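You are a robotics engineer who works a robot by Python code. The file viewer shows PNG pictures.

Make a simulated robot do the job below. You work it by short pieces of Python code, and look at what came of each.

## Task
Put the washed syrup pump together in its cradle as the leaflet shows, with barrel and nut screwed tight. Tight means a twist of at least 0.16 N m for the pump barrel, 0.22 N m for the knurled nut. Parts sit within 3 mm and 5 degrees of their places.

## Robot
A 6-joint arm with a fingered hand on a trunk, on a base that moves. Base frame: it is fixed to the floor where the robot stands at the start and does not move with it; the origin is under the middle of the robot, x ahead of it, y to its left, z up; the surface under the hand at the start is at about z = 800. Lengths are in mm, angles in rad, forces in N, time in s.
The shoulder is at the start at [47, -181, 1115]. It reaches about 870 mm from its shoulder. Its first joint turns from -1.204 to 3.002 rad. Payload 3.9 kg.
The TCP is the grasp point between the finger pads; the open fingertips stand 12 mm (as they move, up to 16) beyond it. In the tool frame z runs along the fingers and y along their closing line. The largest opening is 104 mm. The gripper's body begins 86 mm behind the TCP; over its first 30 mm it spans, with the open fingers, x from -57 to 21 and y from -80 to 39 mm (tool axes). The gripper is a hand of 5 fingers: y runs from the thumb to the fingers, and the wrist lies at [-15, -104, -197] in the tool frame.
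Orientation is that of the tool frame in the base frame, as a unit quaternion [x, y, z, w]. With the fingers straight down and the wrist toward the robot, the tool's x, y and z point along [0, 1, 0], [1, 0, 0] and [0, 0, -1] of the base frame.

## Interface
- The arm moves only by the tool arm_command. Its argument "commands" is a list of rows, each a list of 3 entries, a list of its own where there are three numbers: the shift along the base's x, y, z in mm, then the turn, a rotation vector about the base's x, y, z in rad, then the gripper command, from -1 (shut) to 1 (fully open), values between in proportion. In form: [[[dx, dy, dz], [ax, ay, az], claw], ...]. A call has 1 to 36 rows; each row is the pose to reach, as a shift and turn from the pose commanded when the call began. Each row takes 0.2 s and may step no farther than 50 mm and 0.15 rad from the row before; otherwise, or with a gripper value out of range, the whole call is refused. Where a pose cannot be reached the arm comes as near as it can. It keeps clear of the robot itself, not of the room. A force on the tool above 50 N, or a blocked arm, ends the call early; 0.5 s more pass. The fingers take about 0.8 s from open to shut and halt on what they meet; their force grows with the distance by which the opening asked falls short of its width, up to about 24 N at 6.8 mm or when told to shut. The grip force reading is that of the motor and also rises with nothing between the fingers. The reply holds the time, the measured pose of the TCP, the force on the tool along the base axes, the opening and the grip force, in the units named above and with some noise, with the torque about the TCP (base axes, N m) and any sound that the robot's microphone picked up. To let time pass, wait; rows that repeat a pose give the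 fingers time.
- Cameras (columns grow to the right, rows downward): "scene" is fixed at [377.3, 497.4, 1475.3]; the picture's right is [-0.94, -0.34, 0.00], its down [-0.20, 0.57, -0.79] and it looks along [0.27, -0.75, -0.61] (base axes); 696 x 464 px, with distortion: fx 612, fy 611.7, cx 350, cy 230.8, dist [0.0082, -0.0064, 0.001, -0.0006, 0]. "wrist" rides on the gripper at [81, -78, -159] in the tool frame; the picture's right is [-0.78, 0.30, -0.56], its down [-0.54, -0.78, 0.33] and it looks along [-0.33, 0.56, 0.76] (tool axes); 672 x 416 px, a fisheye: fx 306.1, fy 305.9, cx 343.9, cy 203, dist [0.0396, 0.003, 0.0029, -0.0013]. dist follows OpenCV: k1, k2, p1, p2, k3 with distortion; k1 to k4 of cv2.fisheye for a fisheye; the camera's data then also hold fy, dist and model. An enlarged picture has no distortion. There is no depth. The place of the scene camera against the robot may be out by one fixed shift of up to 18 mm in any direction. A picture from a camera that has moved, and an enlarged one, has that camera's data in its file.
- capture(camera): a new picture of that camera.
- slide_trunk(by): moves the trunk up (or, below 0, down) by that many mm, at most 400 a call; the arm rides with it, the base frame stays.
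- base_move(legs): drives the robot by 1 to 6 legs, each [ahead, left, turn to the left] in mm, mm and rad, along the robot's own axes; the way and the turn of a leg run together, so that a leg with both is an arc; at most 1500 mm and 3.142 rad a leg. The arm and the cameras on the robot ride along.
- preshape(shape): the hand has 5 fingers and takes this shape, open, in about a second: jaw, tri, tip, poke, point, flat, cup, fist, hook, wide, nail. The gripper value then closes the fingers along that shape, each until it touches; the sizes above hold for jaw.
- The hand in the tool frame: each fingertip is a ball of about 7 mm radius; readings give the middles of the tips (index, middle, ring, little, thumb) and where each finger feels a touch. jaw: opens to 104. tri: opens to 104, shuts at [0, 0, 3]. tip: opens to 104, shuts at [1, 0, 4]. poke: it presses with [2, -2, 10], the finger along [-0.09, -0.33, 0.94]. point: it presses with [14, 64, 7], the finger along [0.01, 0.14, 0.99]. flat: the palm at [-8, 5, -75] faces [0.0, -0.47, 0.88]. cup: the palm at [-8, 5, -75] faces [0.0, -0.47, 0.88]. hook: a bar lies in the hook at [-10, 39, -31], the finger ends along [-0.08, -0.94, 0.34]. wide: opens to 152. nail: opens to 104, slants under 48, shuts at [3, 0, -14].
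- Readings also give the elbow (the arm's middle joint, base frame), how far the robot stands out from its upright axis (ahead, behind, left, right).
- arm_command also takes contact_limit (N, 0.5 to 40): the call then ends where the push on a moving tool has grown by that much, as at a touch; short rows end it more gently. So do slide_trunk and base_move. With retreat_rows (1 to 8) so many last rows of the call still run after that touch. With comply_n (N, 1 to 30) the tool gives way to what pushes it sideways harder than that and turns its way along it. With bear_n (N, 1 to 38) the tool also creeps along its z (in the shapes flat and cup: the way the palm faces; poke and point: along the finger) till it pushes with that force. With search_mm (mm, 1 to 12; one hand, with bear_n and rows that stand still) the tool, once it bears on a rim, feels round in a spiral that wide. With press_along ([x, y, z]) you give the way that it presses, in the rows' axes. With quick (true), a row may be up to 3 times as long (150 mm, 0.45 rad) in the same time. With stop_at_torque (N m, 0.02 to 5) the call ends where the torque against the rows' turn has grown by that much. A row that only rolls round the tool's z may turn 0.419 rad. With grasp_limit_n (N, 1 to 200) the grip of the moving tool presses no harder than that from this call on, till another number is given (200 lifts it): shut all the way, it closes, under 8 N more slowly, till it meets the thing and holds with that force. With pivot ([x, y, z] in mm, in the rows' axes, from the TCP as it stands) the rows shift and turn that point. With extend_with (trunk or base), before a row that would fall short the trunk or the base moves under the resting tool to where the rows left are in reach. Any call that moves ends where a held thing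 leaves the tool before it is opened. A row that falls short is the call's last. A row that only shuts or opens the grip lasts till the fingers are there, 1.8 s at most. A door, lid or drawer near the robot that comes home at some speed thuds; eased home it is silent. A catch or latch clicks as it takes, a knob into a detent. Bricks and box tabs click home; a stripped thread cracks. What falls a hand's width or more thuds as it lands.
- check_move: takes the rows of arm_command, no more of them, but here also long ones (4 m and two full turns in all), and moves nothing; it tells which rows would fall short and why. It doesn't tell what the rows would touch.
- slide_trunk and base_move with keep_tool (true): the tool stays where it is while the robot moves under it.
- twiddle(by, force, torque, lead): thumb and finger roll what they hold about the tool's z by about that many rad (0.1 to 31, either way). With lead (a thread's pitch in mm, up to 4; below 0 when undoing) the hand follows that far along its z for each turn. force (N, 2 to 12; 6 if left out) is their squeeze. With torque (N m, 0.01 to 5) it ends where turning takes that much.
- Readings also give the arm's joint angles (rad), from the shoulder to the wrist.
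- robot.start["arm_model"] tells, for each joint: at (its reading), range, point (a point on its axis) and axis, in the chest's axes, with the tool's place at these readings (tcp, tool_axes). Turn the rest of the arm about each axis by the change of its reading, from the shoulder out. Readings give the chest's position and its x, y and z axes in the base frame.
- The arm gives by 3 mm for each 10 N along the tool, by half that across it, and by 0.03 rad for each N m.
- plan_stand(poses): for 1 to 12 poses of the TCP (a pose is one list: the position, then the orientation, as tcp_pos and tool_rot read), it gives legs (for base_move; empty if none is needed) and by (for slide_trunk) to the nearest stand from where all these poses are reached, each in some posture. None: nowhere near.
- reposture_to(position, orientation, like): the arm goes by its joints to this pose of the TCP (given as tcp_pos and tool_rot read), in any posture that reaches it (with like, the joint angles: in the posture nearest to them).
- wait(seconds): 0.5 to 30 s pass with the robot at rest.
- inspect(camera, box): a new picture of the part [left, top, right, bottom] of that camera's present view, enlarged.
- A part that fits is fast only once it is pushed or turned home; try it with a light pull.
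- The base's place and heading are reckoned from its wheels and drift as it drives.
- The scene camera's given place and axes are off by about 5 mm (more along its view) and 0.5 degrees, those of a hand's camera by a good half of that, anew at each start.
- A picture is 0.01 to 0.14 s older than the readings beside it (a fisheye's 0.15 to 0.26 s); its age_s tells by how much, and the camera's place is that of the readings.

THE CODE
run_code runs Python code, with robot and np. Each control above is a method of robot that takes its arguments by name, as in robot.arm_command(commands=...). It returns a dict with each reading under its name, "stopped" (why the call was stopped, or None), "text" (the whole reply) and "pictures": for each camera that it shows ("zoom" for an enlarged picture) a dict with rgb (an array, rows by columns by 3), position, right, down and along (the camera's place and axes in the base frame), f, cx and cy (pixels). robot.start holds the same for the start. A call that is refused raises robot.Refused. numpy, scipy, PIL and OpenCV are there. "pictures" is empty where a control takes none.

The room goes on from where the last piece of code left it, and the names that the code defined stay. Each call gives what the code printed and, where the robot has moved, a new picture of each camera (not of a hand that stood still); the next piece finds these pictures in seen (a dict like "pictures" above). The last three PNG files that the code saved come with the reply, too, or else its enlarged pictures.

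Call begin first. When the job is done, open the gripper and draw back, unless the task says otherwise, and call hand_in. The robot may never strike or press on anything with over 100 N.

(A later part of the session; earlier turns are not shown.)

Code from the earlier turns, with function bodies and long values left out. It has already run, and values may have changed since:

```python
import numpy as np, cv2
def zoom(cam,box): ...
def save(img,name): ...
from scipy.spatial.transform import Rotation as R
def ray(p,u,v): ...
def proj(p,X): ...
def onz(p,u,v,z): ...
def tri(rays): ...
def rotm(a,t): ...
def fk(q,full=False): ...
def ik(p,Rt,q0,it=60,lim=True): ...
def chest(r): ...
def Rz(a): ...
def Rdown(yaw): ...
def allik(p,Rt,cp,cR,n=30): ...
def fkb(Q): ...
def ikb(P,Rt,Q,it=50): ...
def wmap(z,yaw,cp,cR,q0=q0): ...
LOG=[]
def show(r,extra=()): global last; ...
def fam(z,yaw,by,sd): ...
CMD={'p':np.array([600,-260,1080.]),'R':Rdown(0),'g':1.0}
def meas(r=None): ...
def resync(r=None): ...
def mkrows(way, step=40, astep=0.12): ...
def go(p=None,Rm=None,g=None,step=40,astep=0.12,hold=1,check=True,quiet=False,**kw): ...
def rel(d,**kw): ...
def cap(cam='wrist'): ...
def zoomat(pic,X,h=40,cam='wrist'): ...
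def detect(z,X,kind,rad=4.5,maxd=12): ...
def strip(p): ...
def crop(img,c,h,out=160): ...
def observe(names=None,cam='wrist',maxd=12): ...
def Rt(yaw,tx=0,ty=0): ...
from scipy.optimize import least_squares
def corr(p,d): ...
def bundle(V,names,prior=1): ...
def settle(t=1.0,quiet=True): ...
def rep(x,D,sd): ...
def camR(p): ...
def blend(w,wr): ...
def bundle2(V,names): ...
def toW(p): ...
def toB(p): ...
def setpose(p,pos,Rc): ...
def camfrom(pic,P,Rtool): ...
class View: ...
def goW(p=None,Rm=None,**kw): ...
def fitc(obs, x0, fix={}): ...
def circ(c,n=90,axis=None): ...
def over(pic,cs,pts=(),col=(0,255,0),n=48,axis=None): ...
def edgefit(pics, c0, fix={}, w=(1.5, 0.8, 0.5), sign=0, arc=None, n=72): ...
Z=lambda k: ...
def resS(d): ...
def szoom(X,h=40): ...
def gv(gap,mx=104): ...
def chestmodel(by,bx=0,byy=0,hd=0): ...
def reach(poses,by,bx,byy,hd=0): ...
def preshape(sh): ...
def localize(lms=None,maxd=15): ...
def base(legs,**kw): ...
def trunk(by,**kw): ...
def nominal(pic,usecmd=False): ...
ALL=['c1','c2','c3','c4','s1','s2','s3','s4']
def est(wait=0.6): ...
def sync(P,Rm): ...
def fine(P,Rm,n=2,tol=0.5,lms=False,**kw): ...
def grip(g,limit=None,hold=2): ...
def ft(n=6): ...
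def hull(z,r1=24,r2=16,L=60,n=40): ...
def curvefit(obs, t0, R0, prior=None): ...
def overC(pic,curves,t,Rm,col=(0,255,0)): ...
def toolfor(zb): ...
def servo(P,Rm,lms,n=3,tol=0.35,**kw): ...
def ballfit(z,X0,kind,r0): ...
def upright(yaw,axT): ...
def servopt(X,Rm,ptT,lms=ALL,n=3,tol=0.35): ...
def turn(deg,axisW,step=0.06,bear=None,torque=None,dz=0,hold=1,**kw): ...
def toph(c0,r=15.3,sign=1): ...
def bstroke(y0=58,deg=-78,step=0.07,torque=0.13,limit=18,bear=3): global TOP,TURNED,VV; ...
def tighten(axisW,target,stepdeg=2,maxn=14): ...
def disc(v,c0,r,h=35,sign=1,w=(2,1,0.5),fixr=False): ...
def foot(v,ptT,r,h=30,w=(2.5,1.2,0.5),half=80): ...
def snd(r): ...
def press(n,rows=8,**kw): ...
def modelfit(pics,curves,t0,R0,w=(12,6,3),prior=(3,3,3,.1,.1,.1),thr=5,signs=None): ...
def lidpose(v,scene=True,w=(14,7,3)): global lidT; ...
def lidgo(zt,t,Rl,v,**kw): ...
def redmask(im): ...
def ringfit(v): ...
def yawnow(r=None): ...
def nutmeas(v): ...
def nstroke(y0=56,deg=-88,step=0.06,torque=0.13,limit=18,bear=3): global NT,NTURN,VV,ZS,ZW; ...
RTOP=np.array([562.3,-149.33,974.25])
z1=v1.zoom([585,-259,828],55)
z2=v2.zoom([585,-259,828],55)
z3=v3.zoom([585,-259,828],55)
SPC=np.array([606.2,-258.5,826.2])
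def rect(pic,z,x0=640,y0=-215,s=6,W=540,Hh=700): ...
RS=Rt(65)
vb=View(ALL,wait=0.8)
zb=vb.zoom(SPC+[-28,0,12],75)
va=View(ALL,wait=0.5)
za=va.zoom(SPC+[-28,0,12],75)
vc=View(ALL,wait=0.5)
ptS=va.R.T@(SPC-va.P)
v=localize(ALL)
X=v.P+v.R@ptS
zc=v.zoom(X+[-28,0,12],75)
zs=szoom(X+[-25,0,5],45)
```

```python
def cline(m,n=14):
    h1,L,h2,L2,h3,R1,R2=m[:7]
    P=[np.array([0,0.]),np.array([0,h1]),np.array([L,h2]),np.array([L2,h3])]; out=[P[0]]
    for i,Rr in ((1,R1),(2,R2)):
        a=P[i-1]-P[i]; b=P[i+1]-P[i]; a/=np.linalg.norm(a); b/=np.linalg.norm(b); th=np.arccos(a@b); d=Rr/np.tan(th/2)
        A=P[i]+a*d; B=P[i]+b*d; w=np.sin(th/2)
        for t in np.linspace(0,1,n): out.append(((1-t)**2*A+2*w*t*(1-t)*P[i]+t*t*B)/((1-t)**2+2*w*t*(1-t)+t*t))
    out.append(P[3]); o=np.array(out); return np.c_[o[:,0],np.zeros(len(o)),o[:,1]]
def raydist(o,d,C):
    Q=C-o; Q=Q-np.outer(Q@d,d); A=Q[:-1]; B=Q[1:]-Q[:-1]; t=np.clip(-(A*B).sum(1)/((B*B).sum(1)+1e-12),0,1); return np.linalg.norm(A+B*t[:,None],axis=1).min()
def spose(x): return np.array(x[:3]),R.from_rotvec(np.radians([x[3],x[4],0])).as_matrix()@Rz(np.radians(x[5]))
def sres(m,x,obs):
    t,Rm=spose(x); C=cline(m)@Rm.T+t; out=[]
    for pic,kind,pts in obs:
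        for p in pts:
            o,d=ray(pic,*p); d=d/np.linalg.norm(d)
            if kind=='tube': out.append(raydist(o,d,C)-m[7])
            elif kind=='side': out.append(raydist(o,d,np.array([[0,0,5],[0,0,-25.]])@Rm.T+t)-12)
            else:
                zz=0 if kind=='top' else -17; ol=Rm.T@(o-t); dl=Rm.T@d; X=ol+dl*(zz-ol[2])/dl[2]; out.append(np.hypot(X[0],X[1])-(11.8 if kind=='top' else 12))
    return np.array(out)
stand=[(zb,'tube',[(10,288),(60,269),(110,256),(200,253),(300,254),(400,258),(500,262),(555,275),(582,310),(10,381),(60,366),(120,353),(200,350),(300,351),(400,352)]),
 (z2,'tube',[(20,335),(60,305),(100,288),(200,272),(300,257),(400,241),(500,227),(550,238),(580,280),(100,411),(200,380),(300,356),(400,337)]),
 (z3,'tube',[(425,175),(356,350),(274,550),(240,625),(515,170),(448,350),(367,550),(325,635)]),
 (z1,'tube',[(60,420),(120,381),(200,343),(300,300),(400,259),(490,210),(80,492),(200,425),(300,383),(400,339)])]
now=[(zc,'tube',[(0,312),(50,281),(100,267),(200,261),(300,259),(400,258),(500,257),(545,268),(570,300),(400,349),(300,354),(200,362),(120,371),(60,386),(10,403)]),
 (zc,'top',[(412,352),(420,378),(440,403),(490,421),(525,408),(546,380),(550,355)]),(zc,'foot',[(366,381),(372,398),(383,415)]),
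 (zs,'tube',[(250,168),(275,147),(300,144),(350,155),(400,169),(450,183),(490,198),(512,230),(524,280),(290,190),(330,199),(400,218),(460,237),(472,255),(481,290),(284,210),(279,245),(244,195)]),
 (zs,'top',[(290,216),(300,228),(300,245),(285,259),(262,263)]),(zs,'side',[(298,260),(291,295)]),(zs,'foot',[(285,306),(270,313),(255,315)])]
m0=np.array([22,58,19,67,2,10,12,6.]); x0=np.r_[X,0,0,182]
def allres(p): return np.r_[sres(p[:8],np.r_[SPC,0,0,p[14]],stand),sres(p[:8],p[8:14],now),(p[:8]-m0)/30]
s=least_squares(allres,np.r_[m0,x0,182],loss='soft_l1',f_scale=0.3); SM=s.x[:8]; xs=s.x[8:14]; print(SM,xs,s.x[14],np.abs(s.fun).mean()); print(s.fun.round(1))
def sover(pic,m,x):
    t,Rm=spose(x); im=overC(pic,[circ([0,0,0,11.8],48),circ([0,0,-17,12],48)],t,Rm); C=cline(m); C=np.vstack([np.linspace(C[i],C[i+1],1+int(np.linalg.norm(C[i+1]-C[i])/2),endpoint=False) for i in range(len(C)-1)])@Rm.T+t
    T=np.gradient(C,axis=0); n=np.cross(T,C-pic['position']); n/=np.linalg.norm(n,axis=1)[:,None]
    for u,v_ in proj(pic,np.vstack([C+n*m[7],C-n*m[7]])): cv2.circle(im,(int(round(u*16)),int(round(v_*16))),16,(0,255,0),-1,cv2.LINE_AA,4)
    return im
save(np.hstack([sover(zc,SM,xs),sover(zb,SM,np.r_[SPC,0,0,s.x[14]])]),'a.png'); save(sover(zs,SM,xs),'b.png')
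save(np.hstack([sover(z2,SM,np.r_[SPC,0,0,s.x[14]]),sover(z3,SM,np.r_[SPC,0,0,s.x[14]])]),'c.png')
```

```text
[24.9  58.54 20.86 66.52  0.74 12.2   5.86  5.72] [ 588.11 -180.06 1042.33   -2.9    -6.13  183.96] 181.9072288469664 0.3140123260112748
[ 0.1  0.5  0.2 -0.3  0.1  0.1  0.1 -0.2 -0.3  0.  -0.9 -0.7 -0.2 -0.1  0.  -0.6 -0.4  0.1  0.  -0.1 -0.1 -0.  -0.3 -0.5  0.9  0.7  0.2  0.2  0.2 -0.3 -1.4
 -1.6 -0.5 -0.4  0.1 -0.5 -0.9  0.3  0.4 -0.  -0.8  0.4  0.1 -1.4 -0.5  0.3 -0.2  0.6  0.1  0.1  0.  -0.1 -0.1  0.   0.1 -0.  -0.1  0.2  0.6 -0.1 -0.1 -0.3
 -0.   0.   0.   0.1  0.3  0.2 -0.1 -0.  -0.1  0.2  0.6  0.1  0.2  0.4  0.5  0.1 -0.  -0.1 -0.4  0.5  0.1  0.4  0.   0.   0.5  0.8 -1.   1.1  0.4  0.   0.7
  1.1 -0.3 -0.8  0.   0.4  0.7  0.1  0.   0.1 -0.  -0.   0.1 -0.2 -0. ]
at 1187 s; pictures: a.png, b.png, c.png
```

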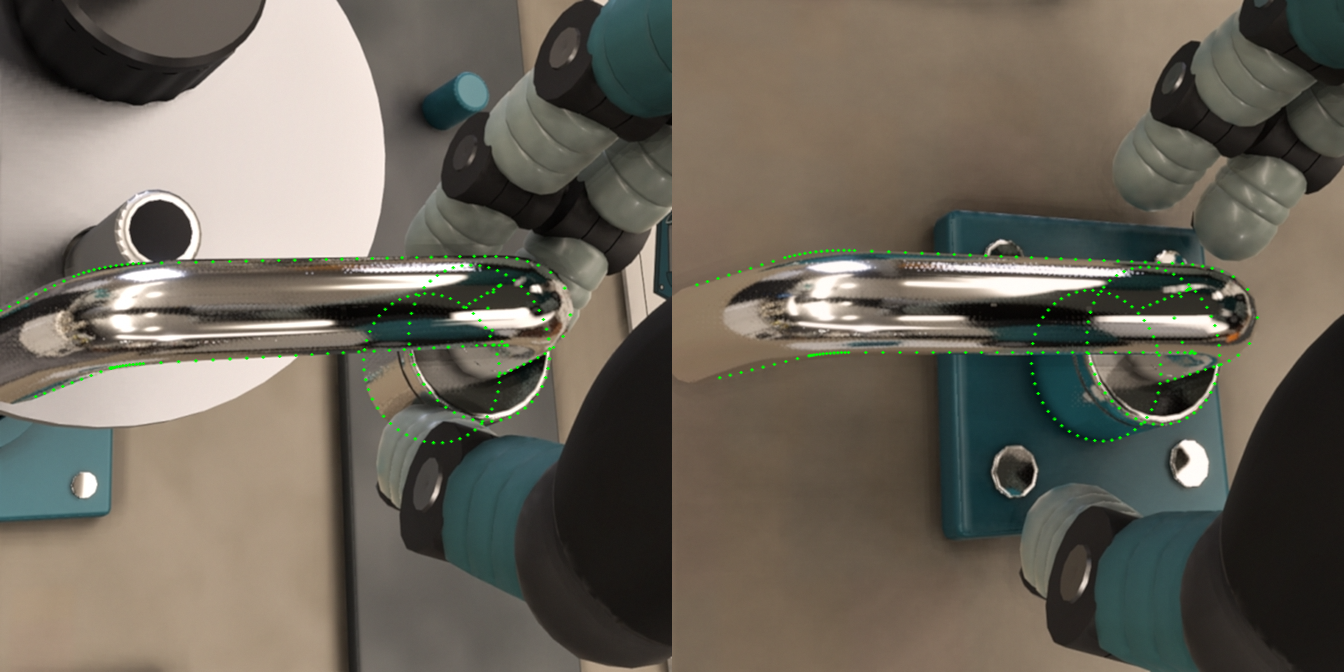

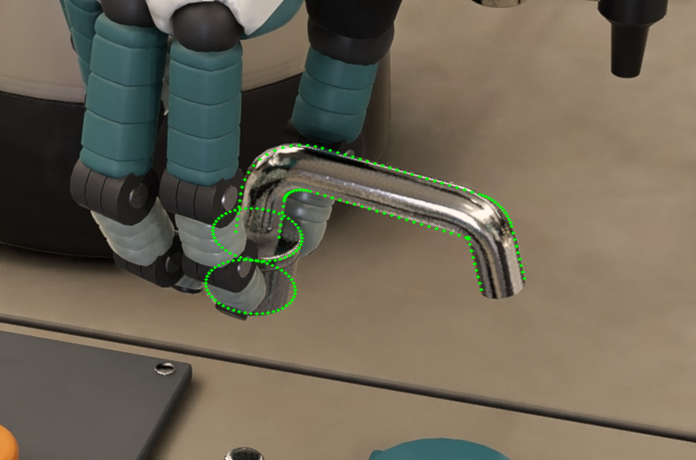

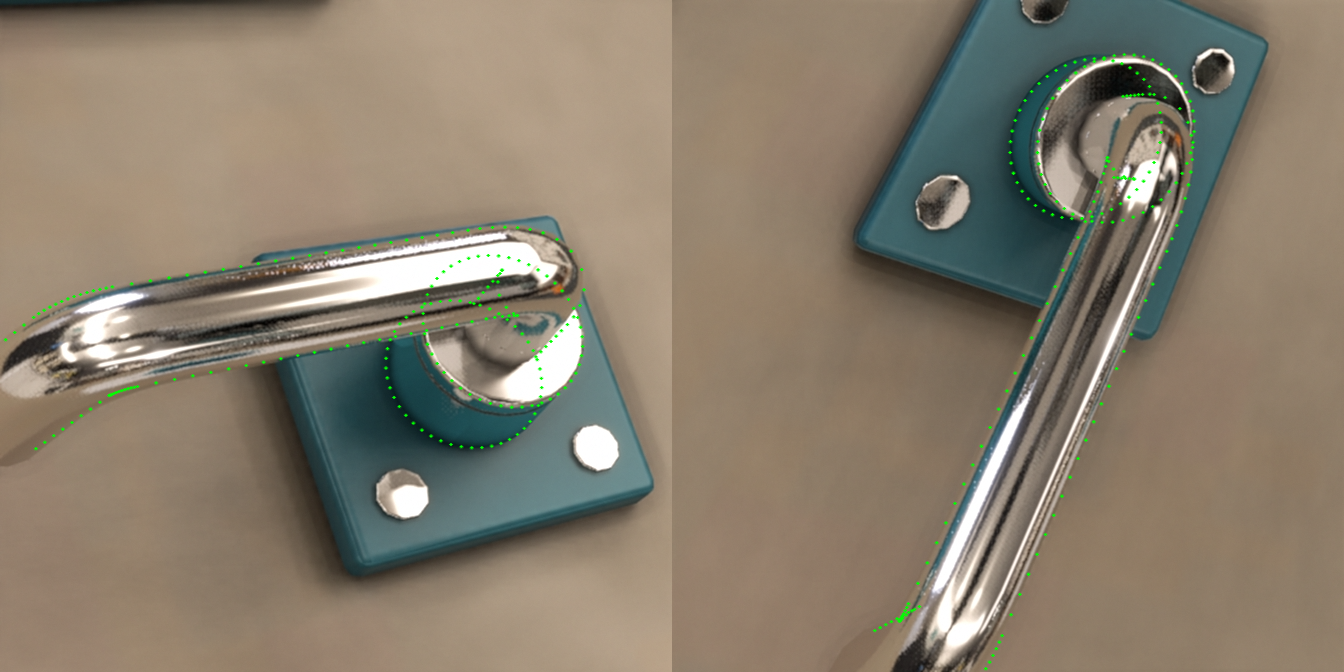

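```python
def inhand(v,x):
    t,Rm=spose(x); return v.R.T@(t-v.P), v.R.T@Rm
tS,RSh=inhand(v,xs); print(tS, R.from_matrix(RSh).as_rotvec())
def handfor(topW,yaw=182.2):
    Rh=Rz(np.radians(yaw))@RSh.T; return np.array(topW)-Rh@tS,Rh
def xnow(v):
    t=v.P+v.R@tS; Rm=v.R@RSh; yaw=np.arctan2(Rm[1,0],Rm[0,0]); rv=R.from_matrix(Rm@Rz(-yaw)).as_rotvec(); return np.r_[t,np.degrees(rv[:2]),np.degrees(yaw+rv[2])%360]
Pe,Re=est(0.5); sync(Pe,Re)
P_,R_=handfor([570,-160,1020]); goW(P_,R_,step=12,astep=0.05,quiet=True)
P_,R_=handfor(RTOP+[0,0,17+12]); goW(P_,R_,step=6,contact_limit=3)
v=View(ALL,wait=0.8); x=xnow(v); print(x)
zc=v.zoom(x[:3]+[-28,0,12],75); zs=szoom(x[:3]+[-25,0,0],42)
save(np.hstack([zc['rgb'],sover(zc,SM,x)]),'a.png'); save(np.vstack([zs['rgb'],sover(zs,SM,x)]),'b.png')
```

```text
[ 1.62 -0.79 -2.47] [-3.01  0.77 -0.17]
t 1190.0 tcp [556.2, -162.4, 1000.0] rv° [ 5.8  3.8 62.3] F [-0.6, -1.3, 0.2] T [0.02, -0.03, -0.02] gap 15.8 gf 8.4 q [ 0.89  0.38  0.    1.23  0.96 -1.91 -0.92] stop None
 view ['c2', 's1', 's2', 's3', 's4'] shift [-0.35 -0.52  0.82] res 0.74 P [ 564.32 -149.75 1000.73]
[ 562.79 -149.86 1003.36   -0.11    0.1   182.11]
at 1191 s; pictures: scene, wrist, a.png, b.png
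```

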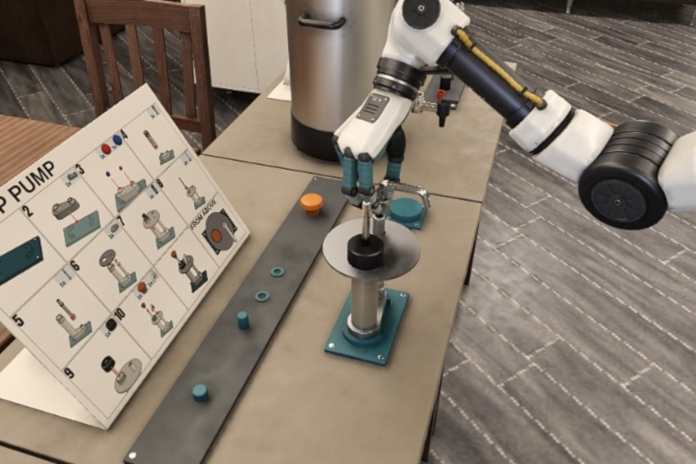

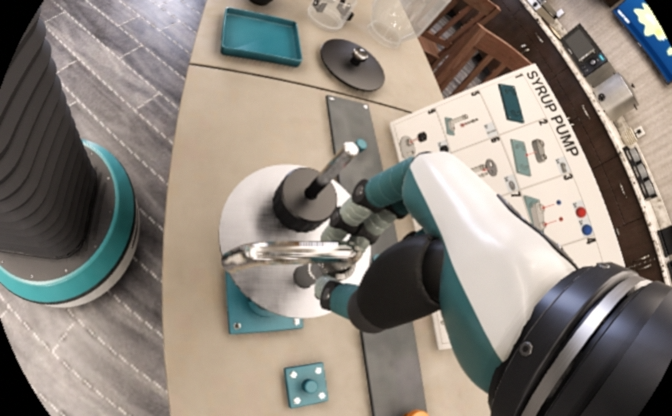

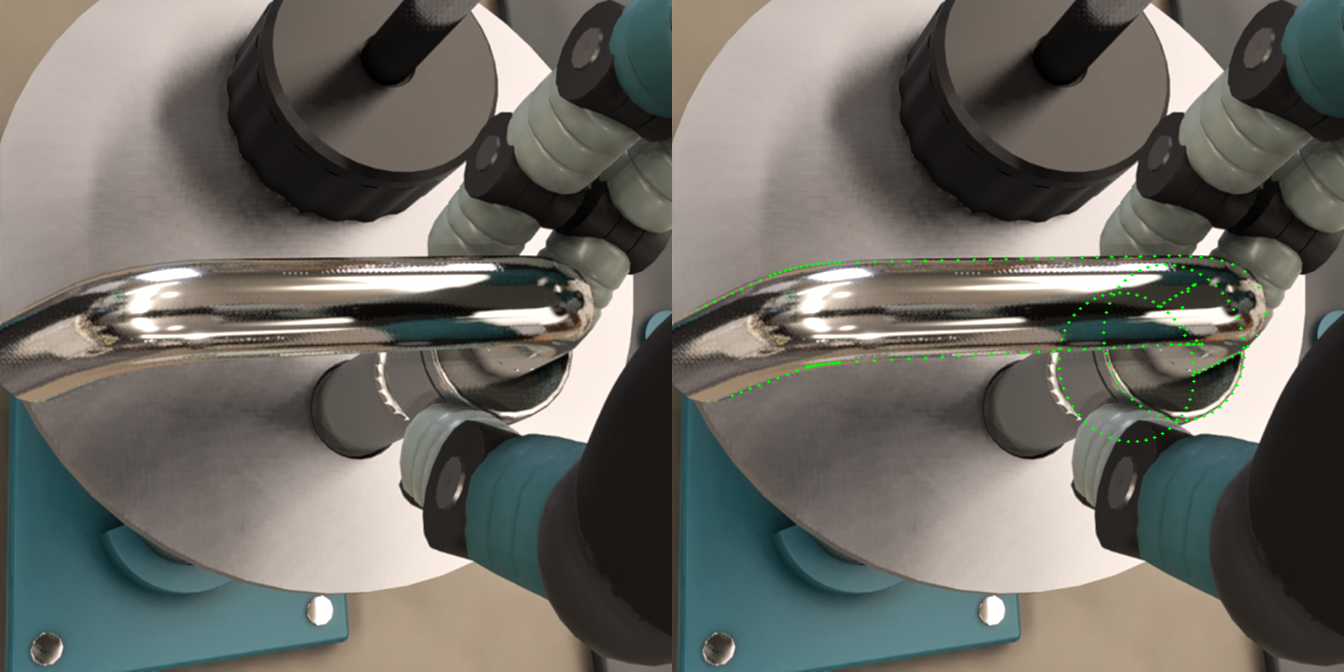

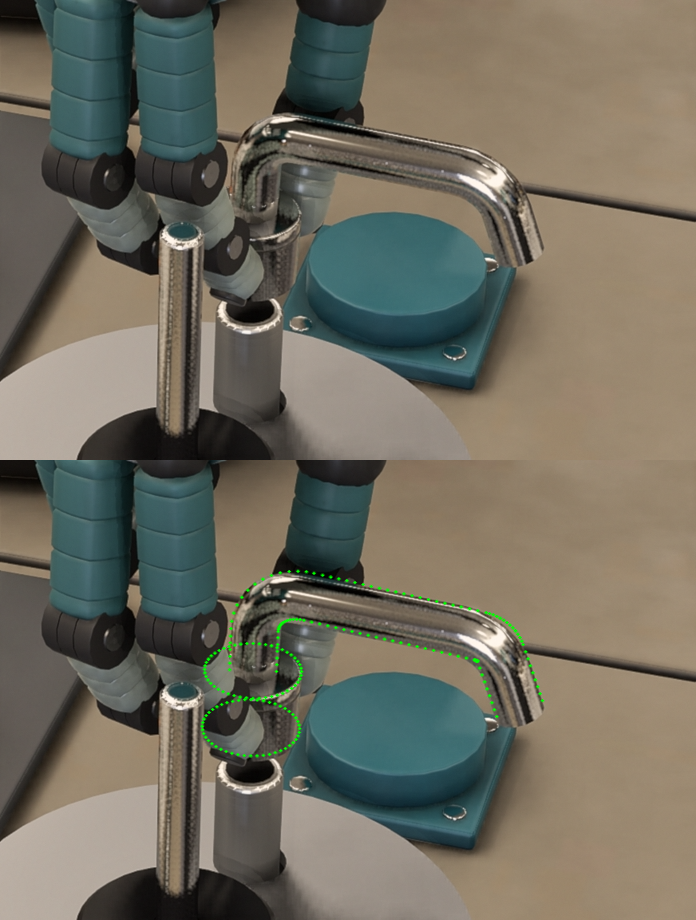

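```python
zs1=szoom(RTOP+[0,0,14],20); zw1=v.zoom(RTOP+[0,0,14],26)
up=lambda im,k=1.5: cv2.resize(im,None,fx=k,fy=k,interpolation=cv2.INTER_CUBIC)
t,Rm=spose(x); cs=[[*t,11.8],[t[0],t[1],t[2]-17,12],[*RTOP,6.14],[RTOP[0],RTOP[1],RTOP[2]-1.7,8],[RTOP[0],RTOP[1],946,8]]
save(np.hstack([zs1['rgb'],over(zs1,cs)]),'a.png'); save(np.hstack([zw1['rgb'],over(zw1,cs)]),'b.png')
```

```text
at 1191 s; pictures: a.png, b.png
```

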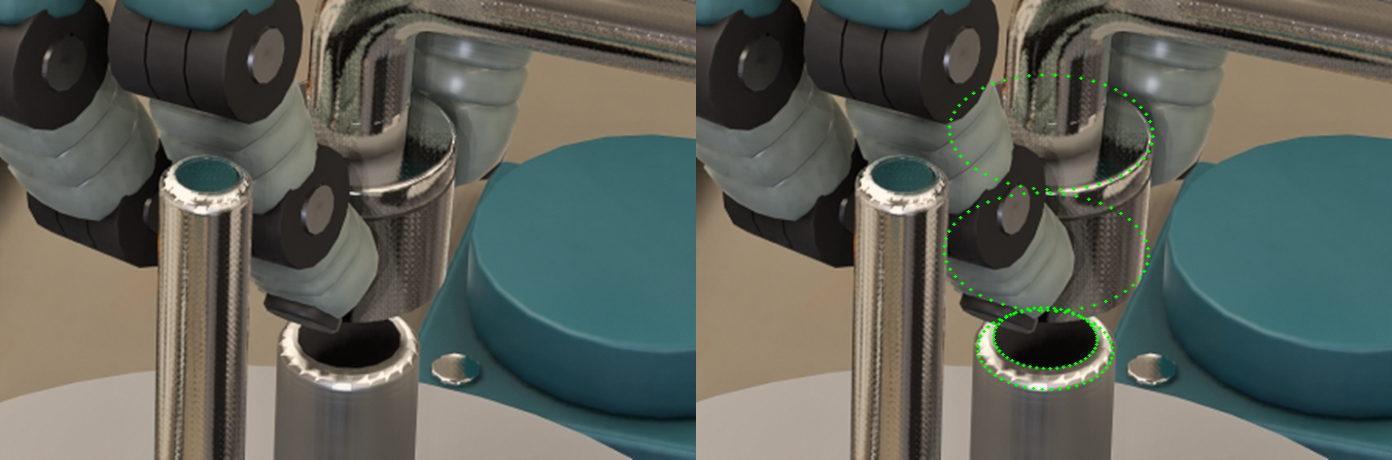

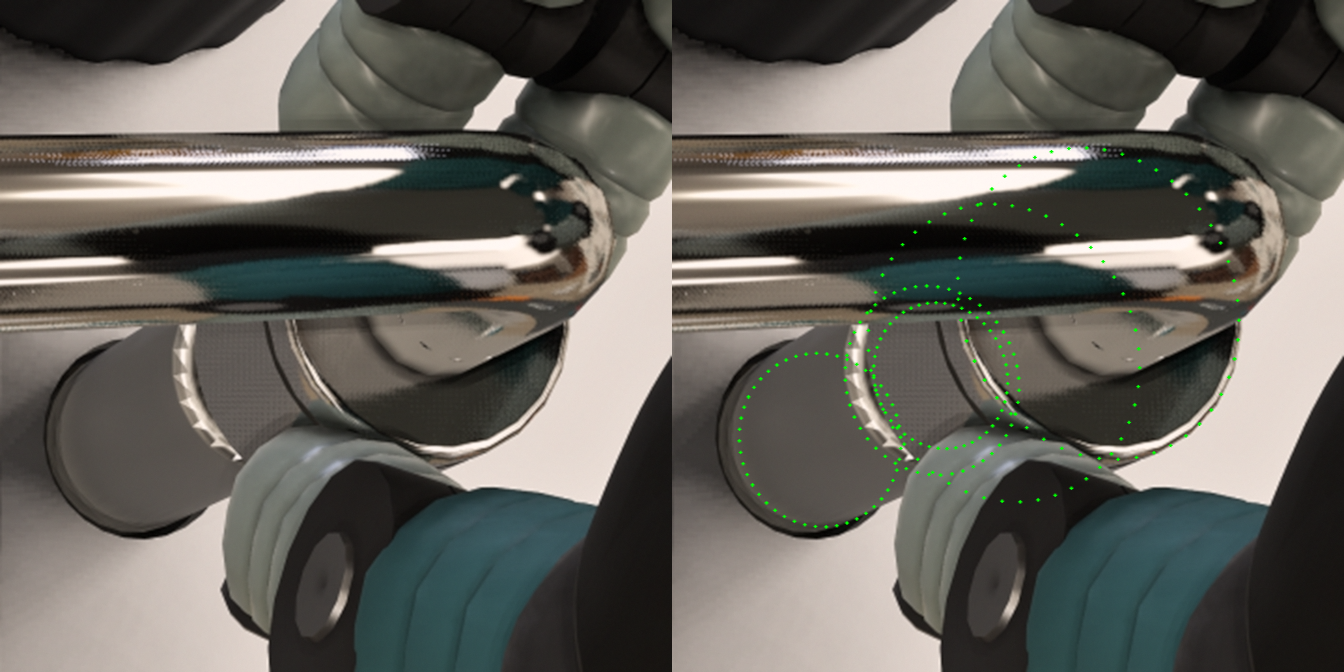

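```python
sync(v.P,v.R)
goW(v.P+[-0.9,0.5,-6],v.R,step=2,contact_limit=2.5,quiet=True)
v=View(['c1','c2','s1','s2','s3','s4'],wait=0.8); x=xnow(v); print(x)
e=RTOP[:2]+[-0.5,0]-x[:2]; print(e)
sync(v.P,v.R)
if np.abs(e).max()>0.6: goW(v.P+np.r_[e*0.8,0],v.R,quiet=True)
r=rel([0,0,-20],step=0.8,contact_limit=2.5); print(snd(r))
ft(3)
v=View(ALL,wait=0.5); x=xnow(v); print(x)
zc=v.zoom(x[:3]+[-28,0,12],75); zs=szoom(x[:3]+[-25,0,0],42)
save(np.hstack([zc['rgb'],sover(zc,SM,x)]),'a.png'); save(np.vstack([zs['rgb'],sover(zs,SM,x)]),'b.png')
```

```text
view ['c2', 's1', 's2', 's3', 's4'] shift [-0.29 -0.5   0.91] res 0.73 P [ 562.37 -149.76  994.76]
[ 560.83 -149.87  997.39   -0.05    0.12  182.1 ]
[0.97 0.54]
t 1198.8 tcp [555.9, -162.2, 974.9] rv° [ 5.8  3.8 62.3] F [0.1, 0.0, 0.0] T [0.0, 0.01, 0.0] gap 17.4 gf 8.2 q [ 0.86  0.37  0.    1.2   0.95 -1.86 -0.96] stop None
['touch: [[5.5, 9.5, 1.8], [-5.9, 9.5, 5.1], -, -, [0.6, -11.6, 2.3]]']
 F [-0.47  0.13  0.03] [0.5  0.42 0.45] T [-17. -10. -17.] [ 9.  8. 38.] gap 17.4
 view ['c2', 's1', 's2', 's3', 's4'] shift [ 0.75 -0.27  0.83] res 0.79 P [ 564.09 -148.12  975.55]
[ 562.56 -148.23  978.19   -0.17    0.2   182.14]
at 1201 s; pictures: scene, wrist, a.png, b.png
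```

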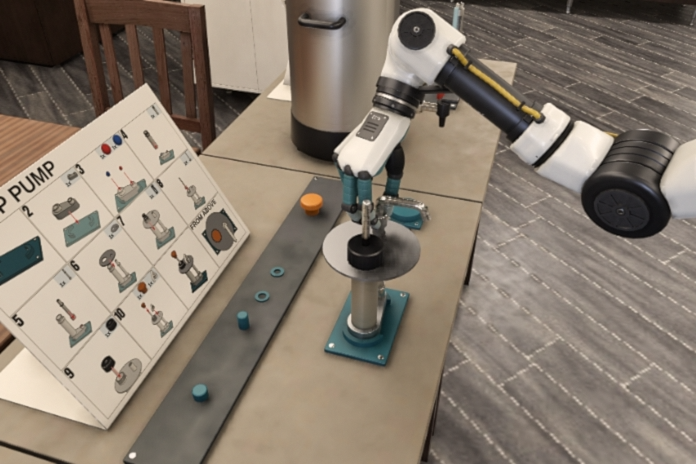

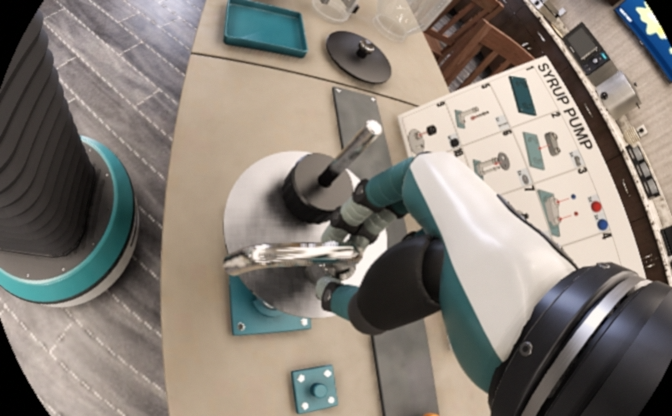

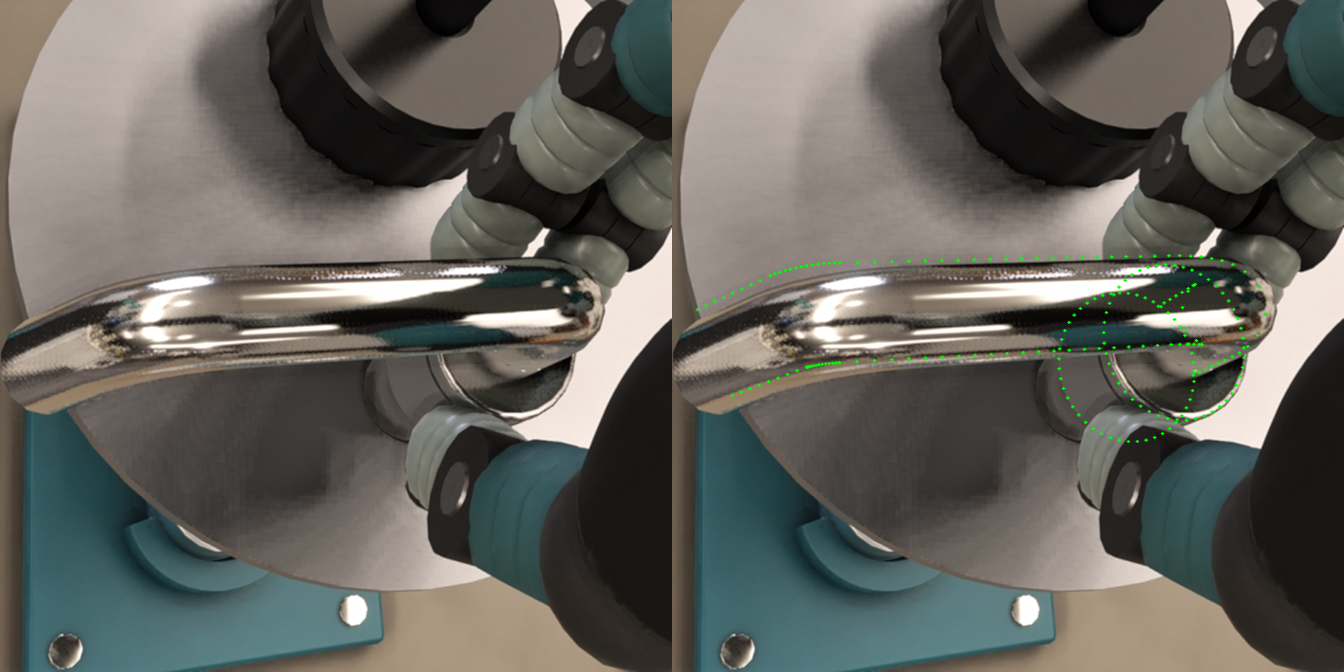

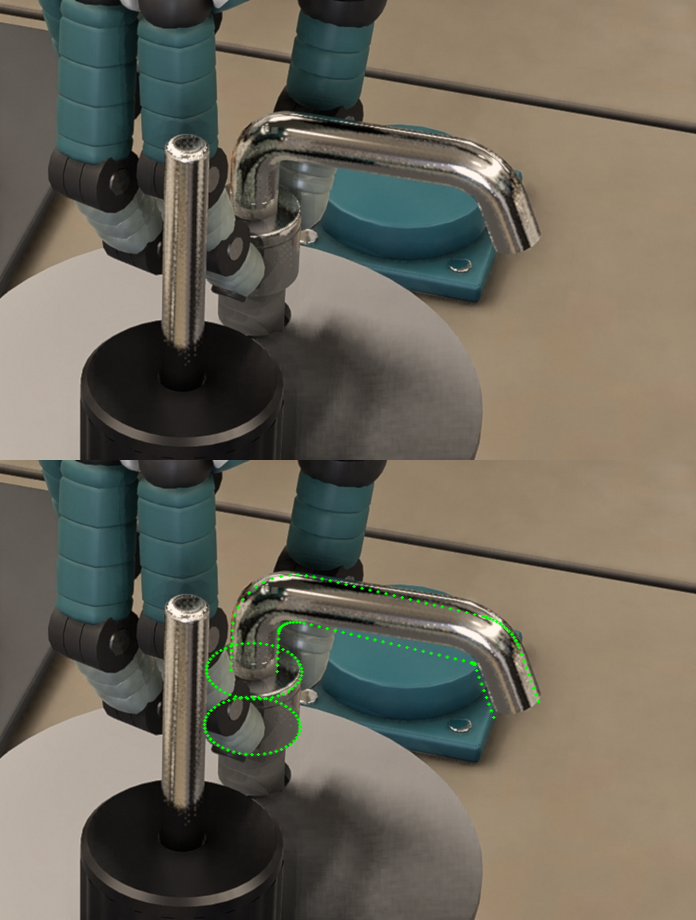

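```python
now=[(zc,'tube',[(0,345),(50,315),(100,291),(150,277),(200,271),(300,266),(400,262),(500,260),(560,265),(595,290),(604,310),(60,409),(110,387),(200,371),(300,363),(400,357),(500,352)]),
 (zc,'top',[(440,358),(448,382),(470,405),(515,419),(550,405),(570,378),(574,355)]),
 (zs,'tube',[(240,140),(262,118),(290,112),(350,119),(400,126),(450,135),(490,150),(518,178),(540,237),(285,160),(330,164),(400,174),(460,184),(480,205),(497,250),(279,190),(233,170)]),
 (zs,'top',[(292,202),(301,212),(298,224),(280,235),(255,238)])]
s=least_squares(lambda p:sres(SM,p,now),x,loss='soft_l1',f_scale=0.3); x1=s.x; print(x1,np.abs(s.fun).mean())
save(np.hstack([sover(zc,SM,x1)]),'a.png'); save(sover(zs,SM,x1),'b.png')
zz=v.zoom([530,-150,998],60); im=rect(zz,1000,x0=590,y0=-105); cv2.line(im,(int((149.3-105)*6),int((590-562.5)*6)),(int((149.3+70*np.sin(np.radians(2.3))-105)*6),int((590-492.5)*6)),(0,255,0),1); save(im,'c.png')
```

```text
[ 562.85 -148.13  977.97    0.51    3.4   183.91] 0.4299128248264831
at 1201 s; pictures: a.png, b.png, c.png
```

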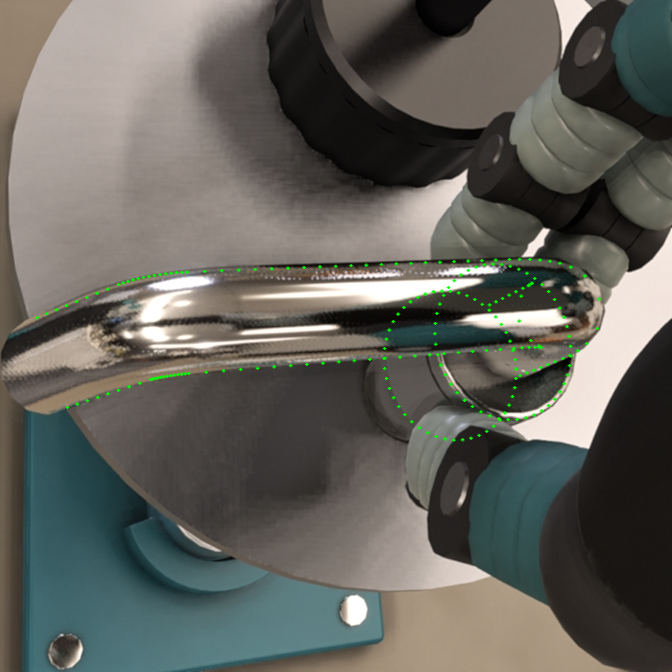

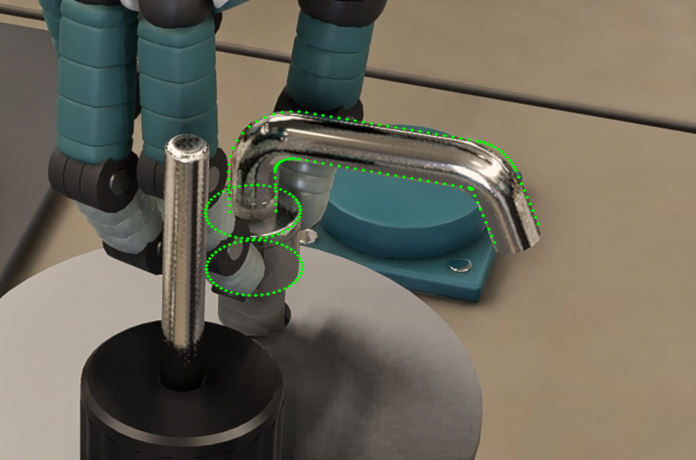

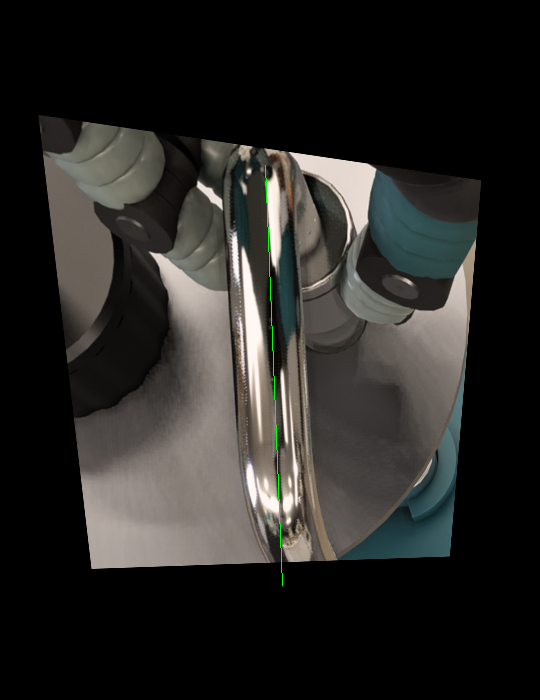

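```python
resync()
turn(-1.6,RTOP,step=0.015)
def pressz(n,rows=6):
    r=robot.arm_command(commands=[[[0,0,0],[0,0,0],CMD['g']]]*rows,bear_n=n,press_along=[0,0,-1]); resync(r); show(r); print('  ',snd(r),r.get('sound')); return r
pressz(4)
zs_a=szoom(RTOP+[0,0,0],22)
pressz(8)
zs_b=szoom(RTOP+[0,0,0],22)
save(np.hstack([zs_a['rgb'],zs_b['rgb']]),'a.png')
```

```text
t 1201.7 tcp [555.8, -162.3, 974.7] rv° [ 6.   3.7 61. ] F [-0.1, 0.1, 1.9] T [0.01, -0.04, 0.04] gap 16.9 gf 8.7 q [ 0.85  0.37  0.    1.22  0.95 -1.85 -0.94] stop None
t 1203.0 tcp [555.7, -162.3, 974.7] rv° [ 6.   3.5 60.6] F [-1.0, 0.0, 3.6] T [0.01, -0.01, 0.0] gap 16.0 gf 12.3 q [ 0.84  0.37  0.    1.22  0.95 -1.85 -0.93] stop None
   ['mean force: [-0.52, 0.22, 3.4]', 'touch: [[6.7, 9.1, 3.6], [-6.0, 9.1, 5.3], -, -, [-0.2, -12.8, 3.0]]', 'heard: snap'] None
t 1204.4 tcp [555.2, -162.1, 973.9] rv° [ 6.   3.5 60.6] F [0.3, 0.0, 8.1] T [0.01, 0.01, 0.03] gap 16.1 gf 11.9 q [ 0.84  0.37  0.    1.22  0.95 -1.85 -0.93] stop None
   ['mean force: [-0.06, 0.05, 6.57]', 'touch: [[6.2, 9.2, 2.8], [-5.9, 8.3, 5.0], -, -, [0.5, -12.9, 2.9]]'] None
at 1204 s; pictures: scene, wrist, a.png
```

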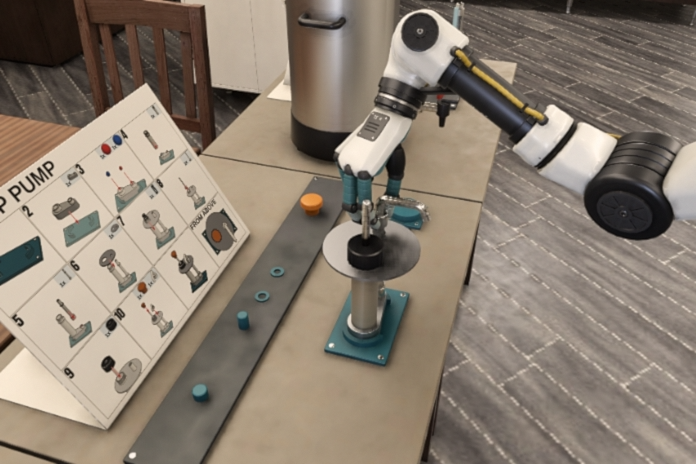

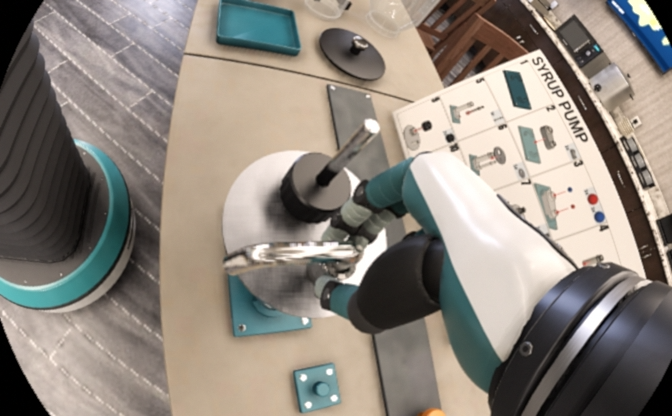

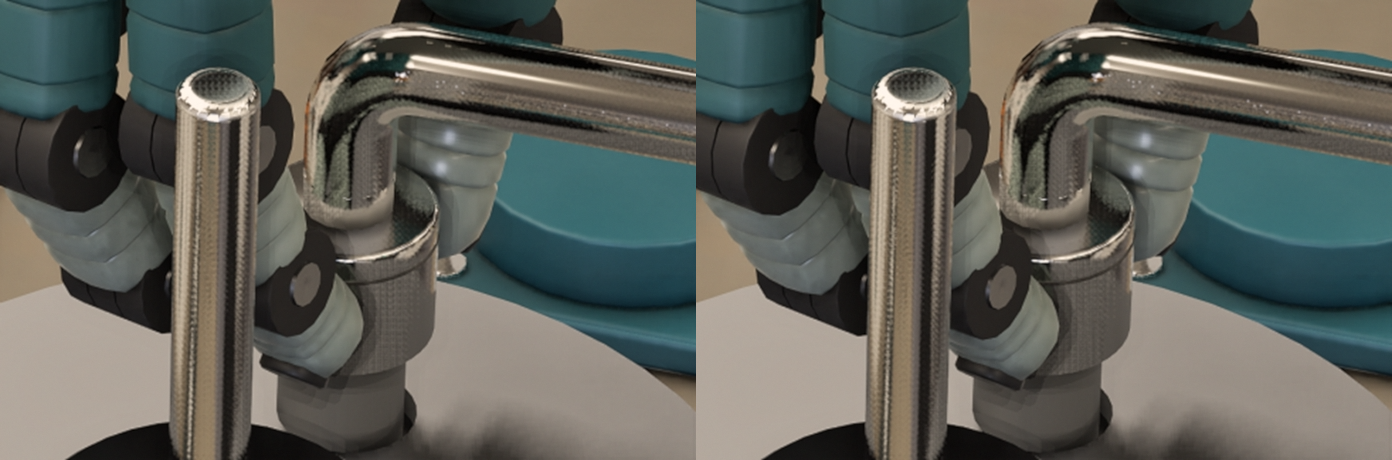

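```python
for L in LOG:
    h=[l for l in L.get('text','').split('\n') if 'heard' in l]
    if h: print(L['clock'],L['tcp_pos'],h)
resync()
for i in range(8):
    rel([0,0,0.6],quiet=True); r=settle(0.6); print(r['tcp_pos'],r['mean force'])
    if r['mean force'][2]<-1.8: break
zs_c=szoom(RTOP+[0,0,0],22)
rel([0,0,-0.6],quiet=True)
grip(gv(31),hold=2)
save(np.hstack([zs_c['rgb'],szoom(RTOP,22)['rgb']]),'a.png')
```

```text
631.3 [560.7, -151.7, 964.9] ['heard: snap']
1203.0 [555.7, -162.3, 974.7] ['heard: snap']
[555.1, -162.2, 973.9] [-1.42, 0.27, 7.38]
[555.6, -162.3, 974.1] [-1.8, 0.09, 6.1]
[555.1, -162.2, 974.3] [-1.3, 0.27, 4.56]
[555.0, -162.2, 974.3] [-1.26, 0.45, 4.58]
[554.4, -163.0, 975.0] [-0.84, 0.89, 2.58]
[554.5, -162.8, 975.0] [-0.99, 0.07, 2.66]
[554.5, -162.7, 975.0] [-1.31, -0.49, 2.58]
[555.2, -161.7, 975.4] [0.37, -1.16, 0.82]
t 1215.6 tcp [556.2, -161.7, 973.6] rv° [ 6.   3.7 60.7] F [-0.2, -0.5, -0.1] T [0.0, -0.03, -0.01] gap 31.7 gf 0.0 q [ 0.84  0.37  0.    1.22  0.95 -1.85 -0.93] stop None
   tips [[9.3, 23.4, 4.5], [-9.9, 22.8, 4.2], [-25.1, -8.0, -55.9]] [0.5, -23.3, 3.3] touch None
at 1216 s; pictures: scene, wrist, a.png
```

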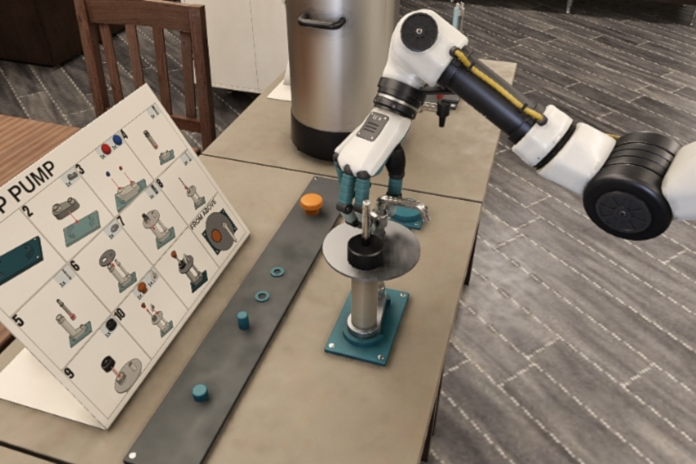

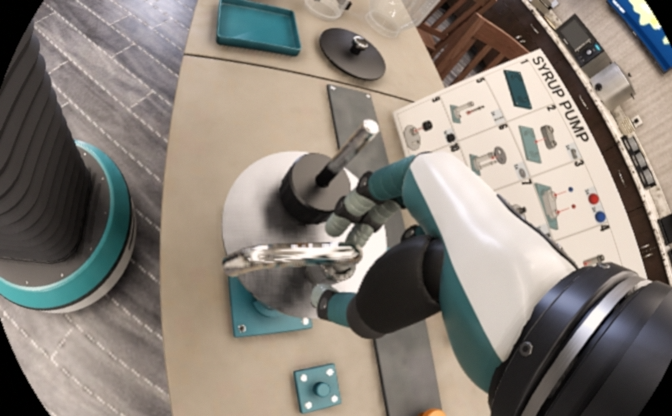

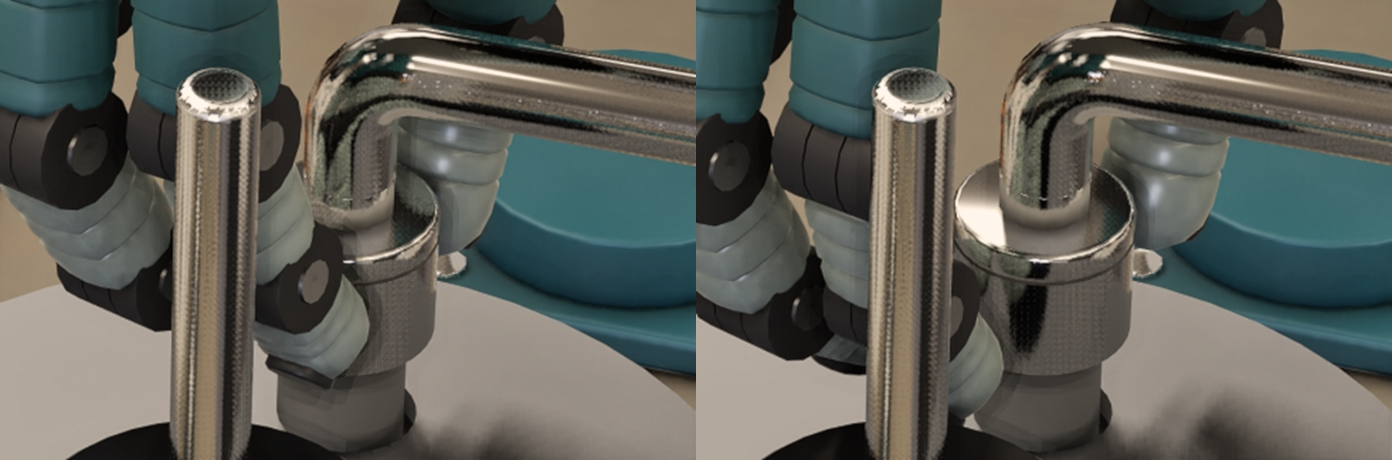

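```python
resync()
grip(-1,limit=8,hold=3)
ft(2)
for i in range(10):
    rel([0,0,0.6],quiet=True); r=settle(0.6); print(r['tcp_pos'],r['mean force'])
    if r['mean force'][2]<-1.8: break
zs_c=szoom(RTOP+[0,0,0],22)
rel([0,0,-0.6*(i+1)],quiet=True)
grip(gv(31),hold=2)
save(np.hstack([zs_c['rgb'],szoom(RTOP,22)['rgb']]),'a.png')
```

```text
t 1217.1 tcp [556.0, -162.1, 973.3] rv° [ 6.1  3.7 60.6] F [0.3, 0.7, -1.3] T [-0.01, -0.02, 0.0] gap 17.1 gf 6.1 q [ 0.84  0.37  0.    1.22  0.95 -1.85 -0.93] stop None
   tips [[8.6, 13.7, 3.7], [-8.6, 13.4, 3.1], [-24.6, -6.2, -58.0]] [0.2, -19.1, 2.9] touch [[6.1, 8.8, 3.1], [-5.8, 7.7, 4.3], None, None, [0.5, -12.8, 3.4]]
 F [0.5  0.25 0.05] [0.3  0.15 0.05] T [15. -5.  5.] [ 5. 15.  5.] gap 17.1
[555.9, -161.6, 973.8] [0.89, -0.49, 0.07]
[556.0, -162.0, 974.0] [0.12, 0.65, -0.42]
[556.0, -162.0, 974.0] [0.39, 0.36, -0.12]
[555.2, -162.5, 975.5] [0.83, -0.04, -1.59]
[554.7, -161.6, 975.6] [0.34, 0.55, -2.91]
t 1226.7 tcp [554.5, -163.1, 974.6] rv° [ 6.1  3.6 60.6] F [-0.5, -0.8, -0.3] T [0.0, -0.02, 0.02] gap 31.5 gf 0.0 q [ 0.84  0.37  0.    1.23  0.96 -1.85 -0.92] stop None
   tips [[8.5, 22.4, 3.5], [-8.6, 22.7, 4.4], [-25.3, -6.1, -56.1]] [0.5, -22.7, 2.9] touch None
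at 1227 s; pictures: scene, wrist, a.png
```

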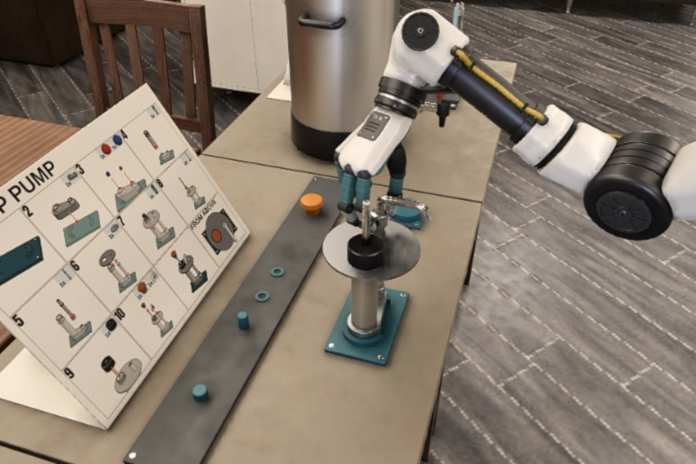

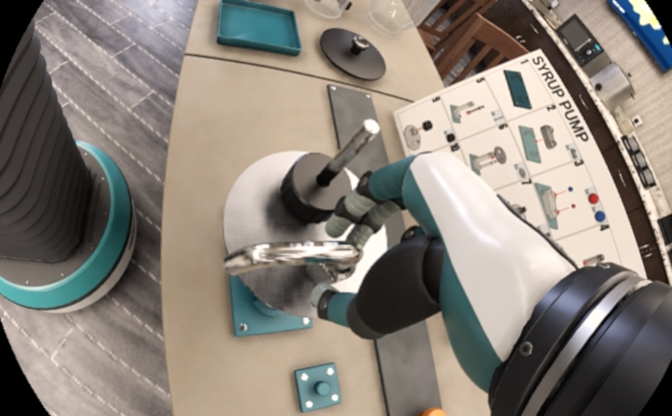

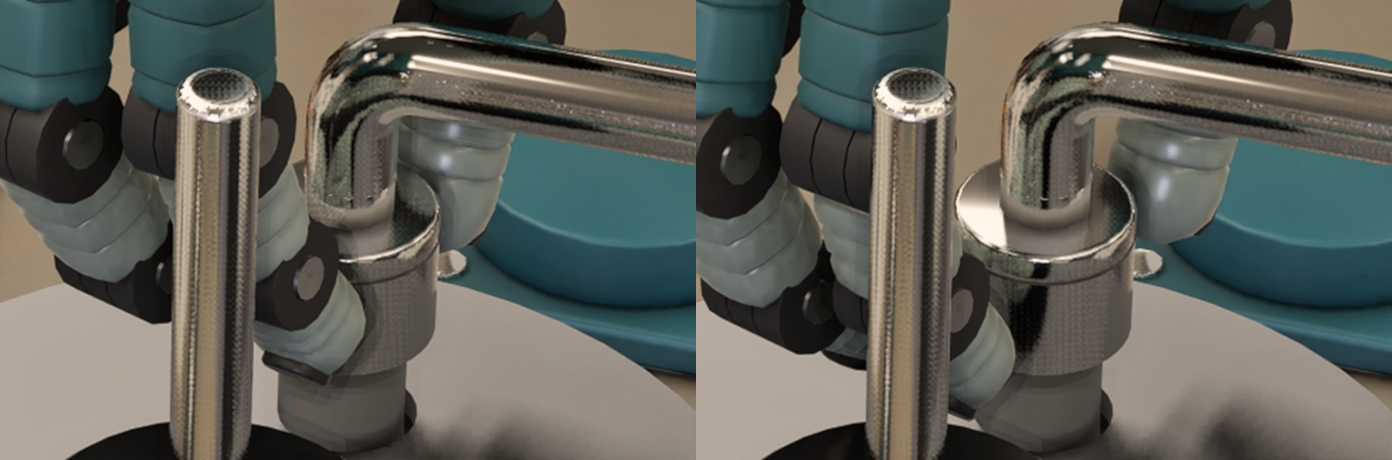

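```python
resync()
rel([0,0,50],step=3,contact_limit=3)
Pe,Re=est(0.5); sync(Pe,Re)
goW([585,-175,1060],Rt(55),quiet=True,step=20)
goW([620,-217,1050],Rt(10),g=gv(62))
v=View(ALL,wait=0.8)
zz=v.zoom([530,-150,998],70); print(zz['position'])
im=rect(zz,1000,x0=590,y0=-105); cv2.line(im,(int((149.3-105)*6),int((590-562.5)*6)),(int((149.3+70*np.sin(np.radians(2.3))-105)*6),int((590-492.5)*6)),(0,255,0),1); save(im,'a.png')
save(szoom([545,-130,985],60)['rgb'],'b.png')
```

```text
t 1230.5 tcp [555.7, -162.3, 1023.5] rv° [ 6.1  3.6 60.4] F [0.2, 0.1, -0.2] T [0.0, -0.01, 0.03] gap 31.5 gf 0.0 q [ 0.91  0.39  0.    1.28  0.98 -1.94 -0.85] stop None
t 1233.9 tcp [610.2, -231.0, 1052.6] rv° [ 0.2 -0.1  8.8] F [0.2, -0.5, 0.3] T [0.01, 0.01, 0.01] gap 60.0 gf 0.1 q [ 0.87  0.37  0.    1.39  0.47 -1.62 -0.21] stop None
 view ['s1', 's2', 's3', 's4'] shift [-0.88 -0.28  0.99] res 0.41 P [ 619.19 -216.61 1054.12]
[ 530.23 -150.11 1214.18]
at 1235 s; pictures: scene, wrist, a.png, b.png
```

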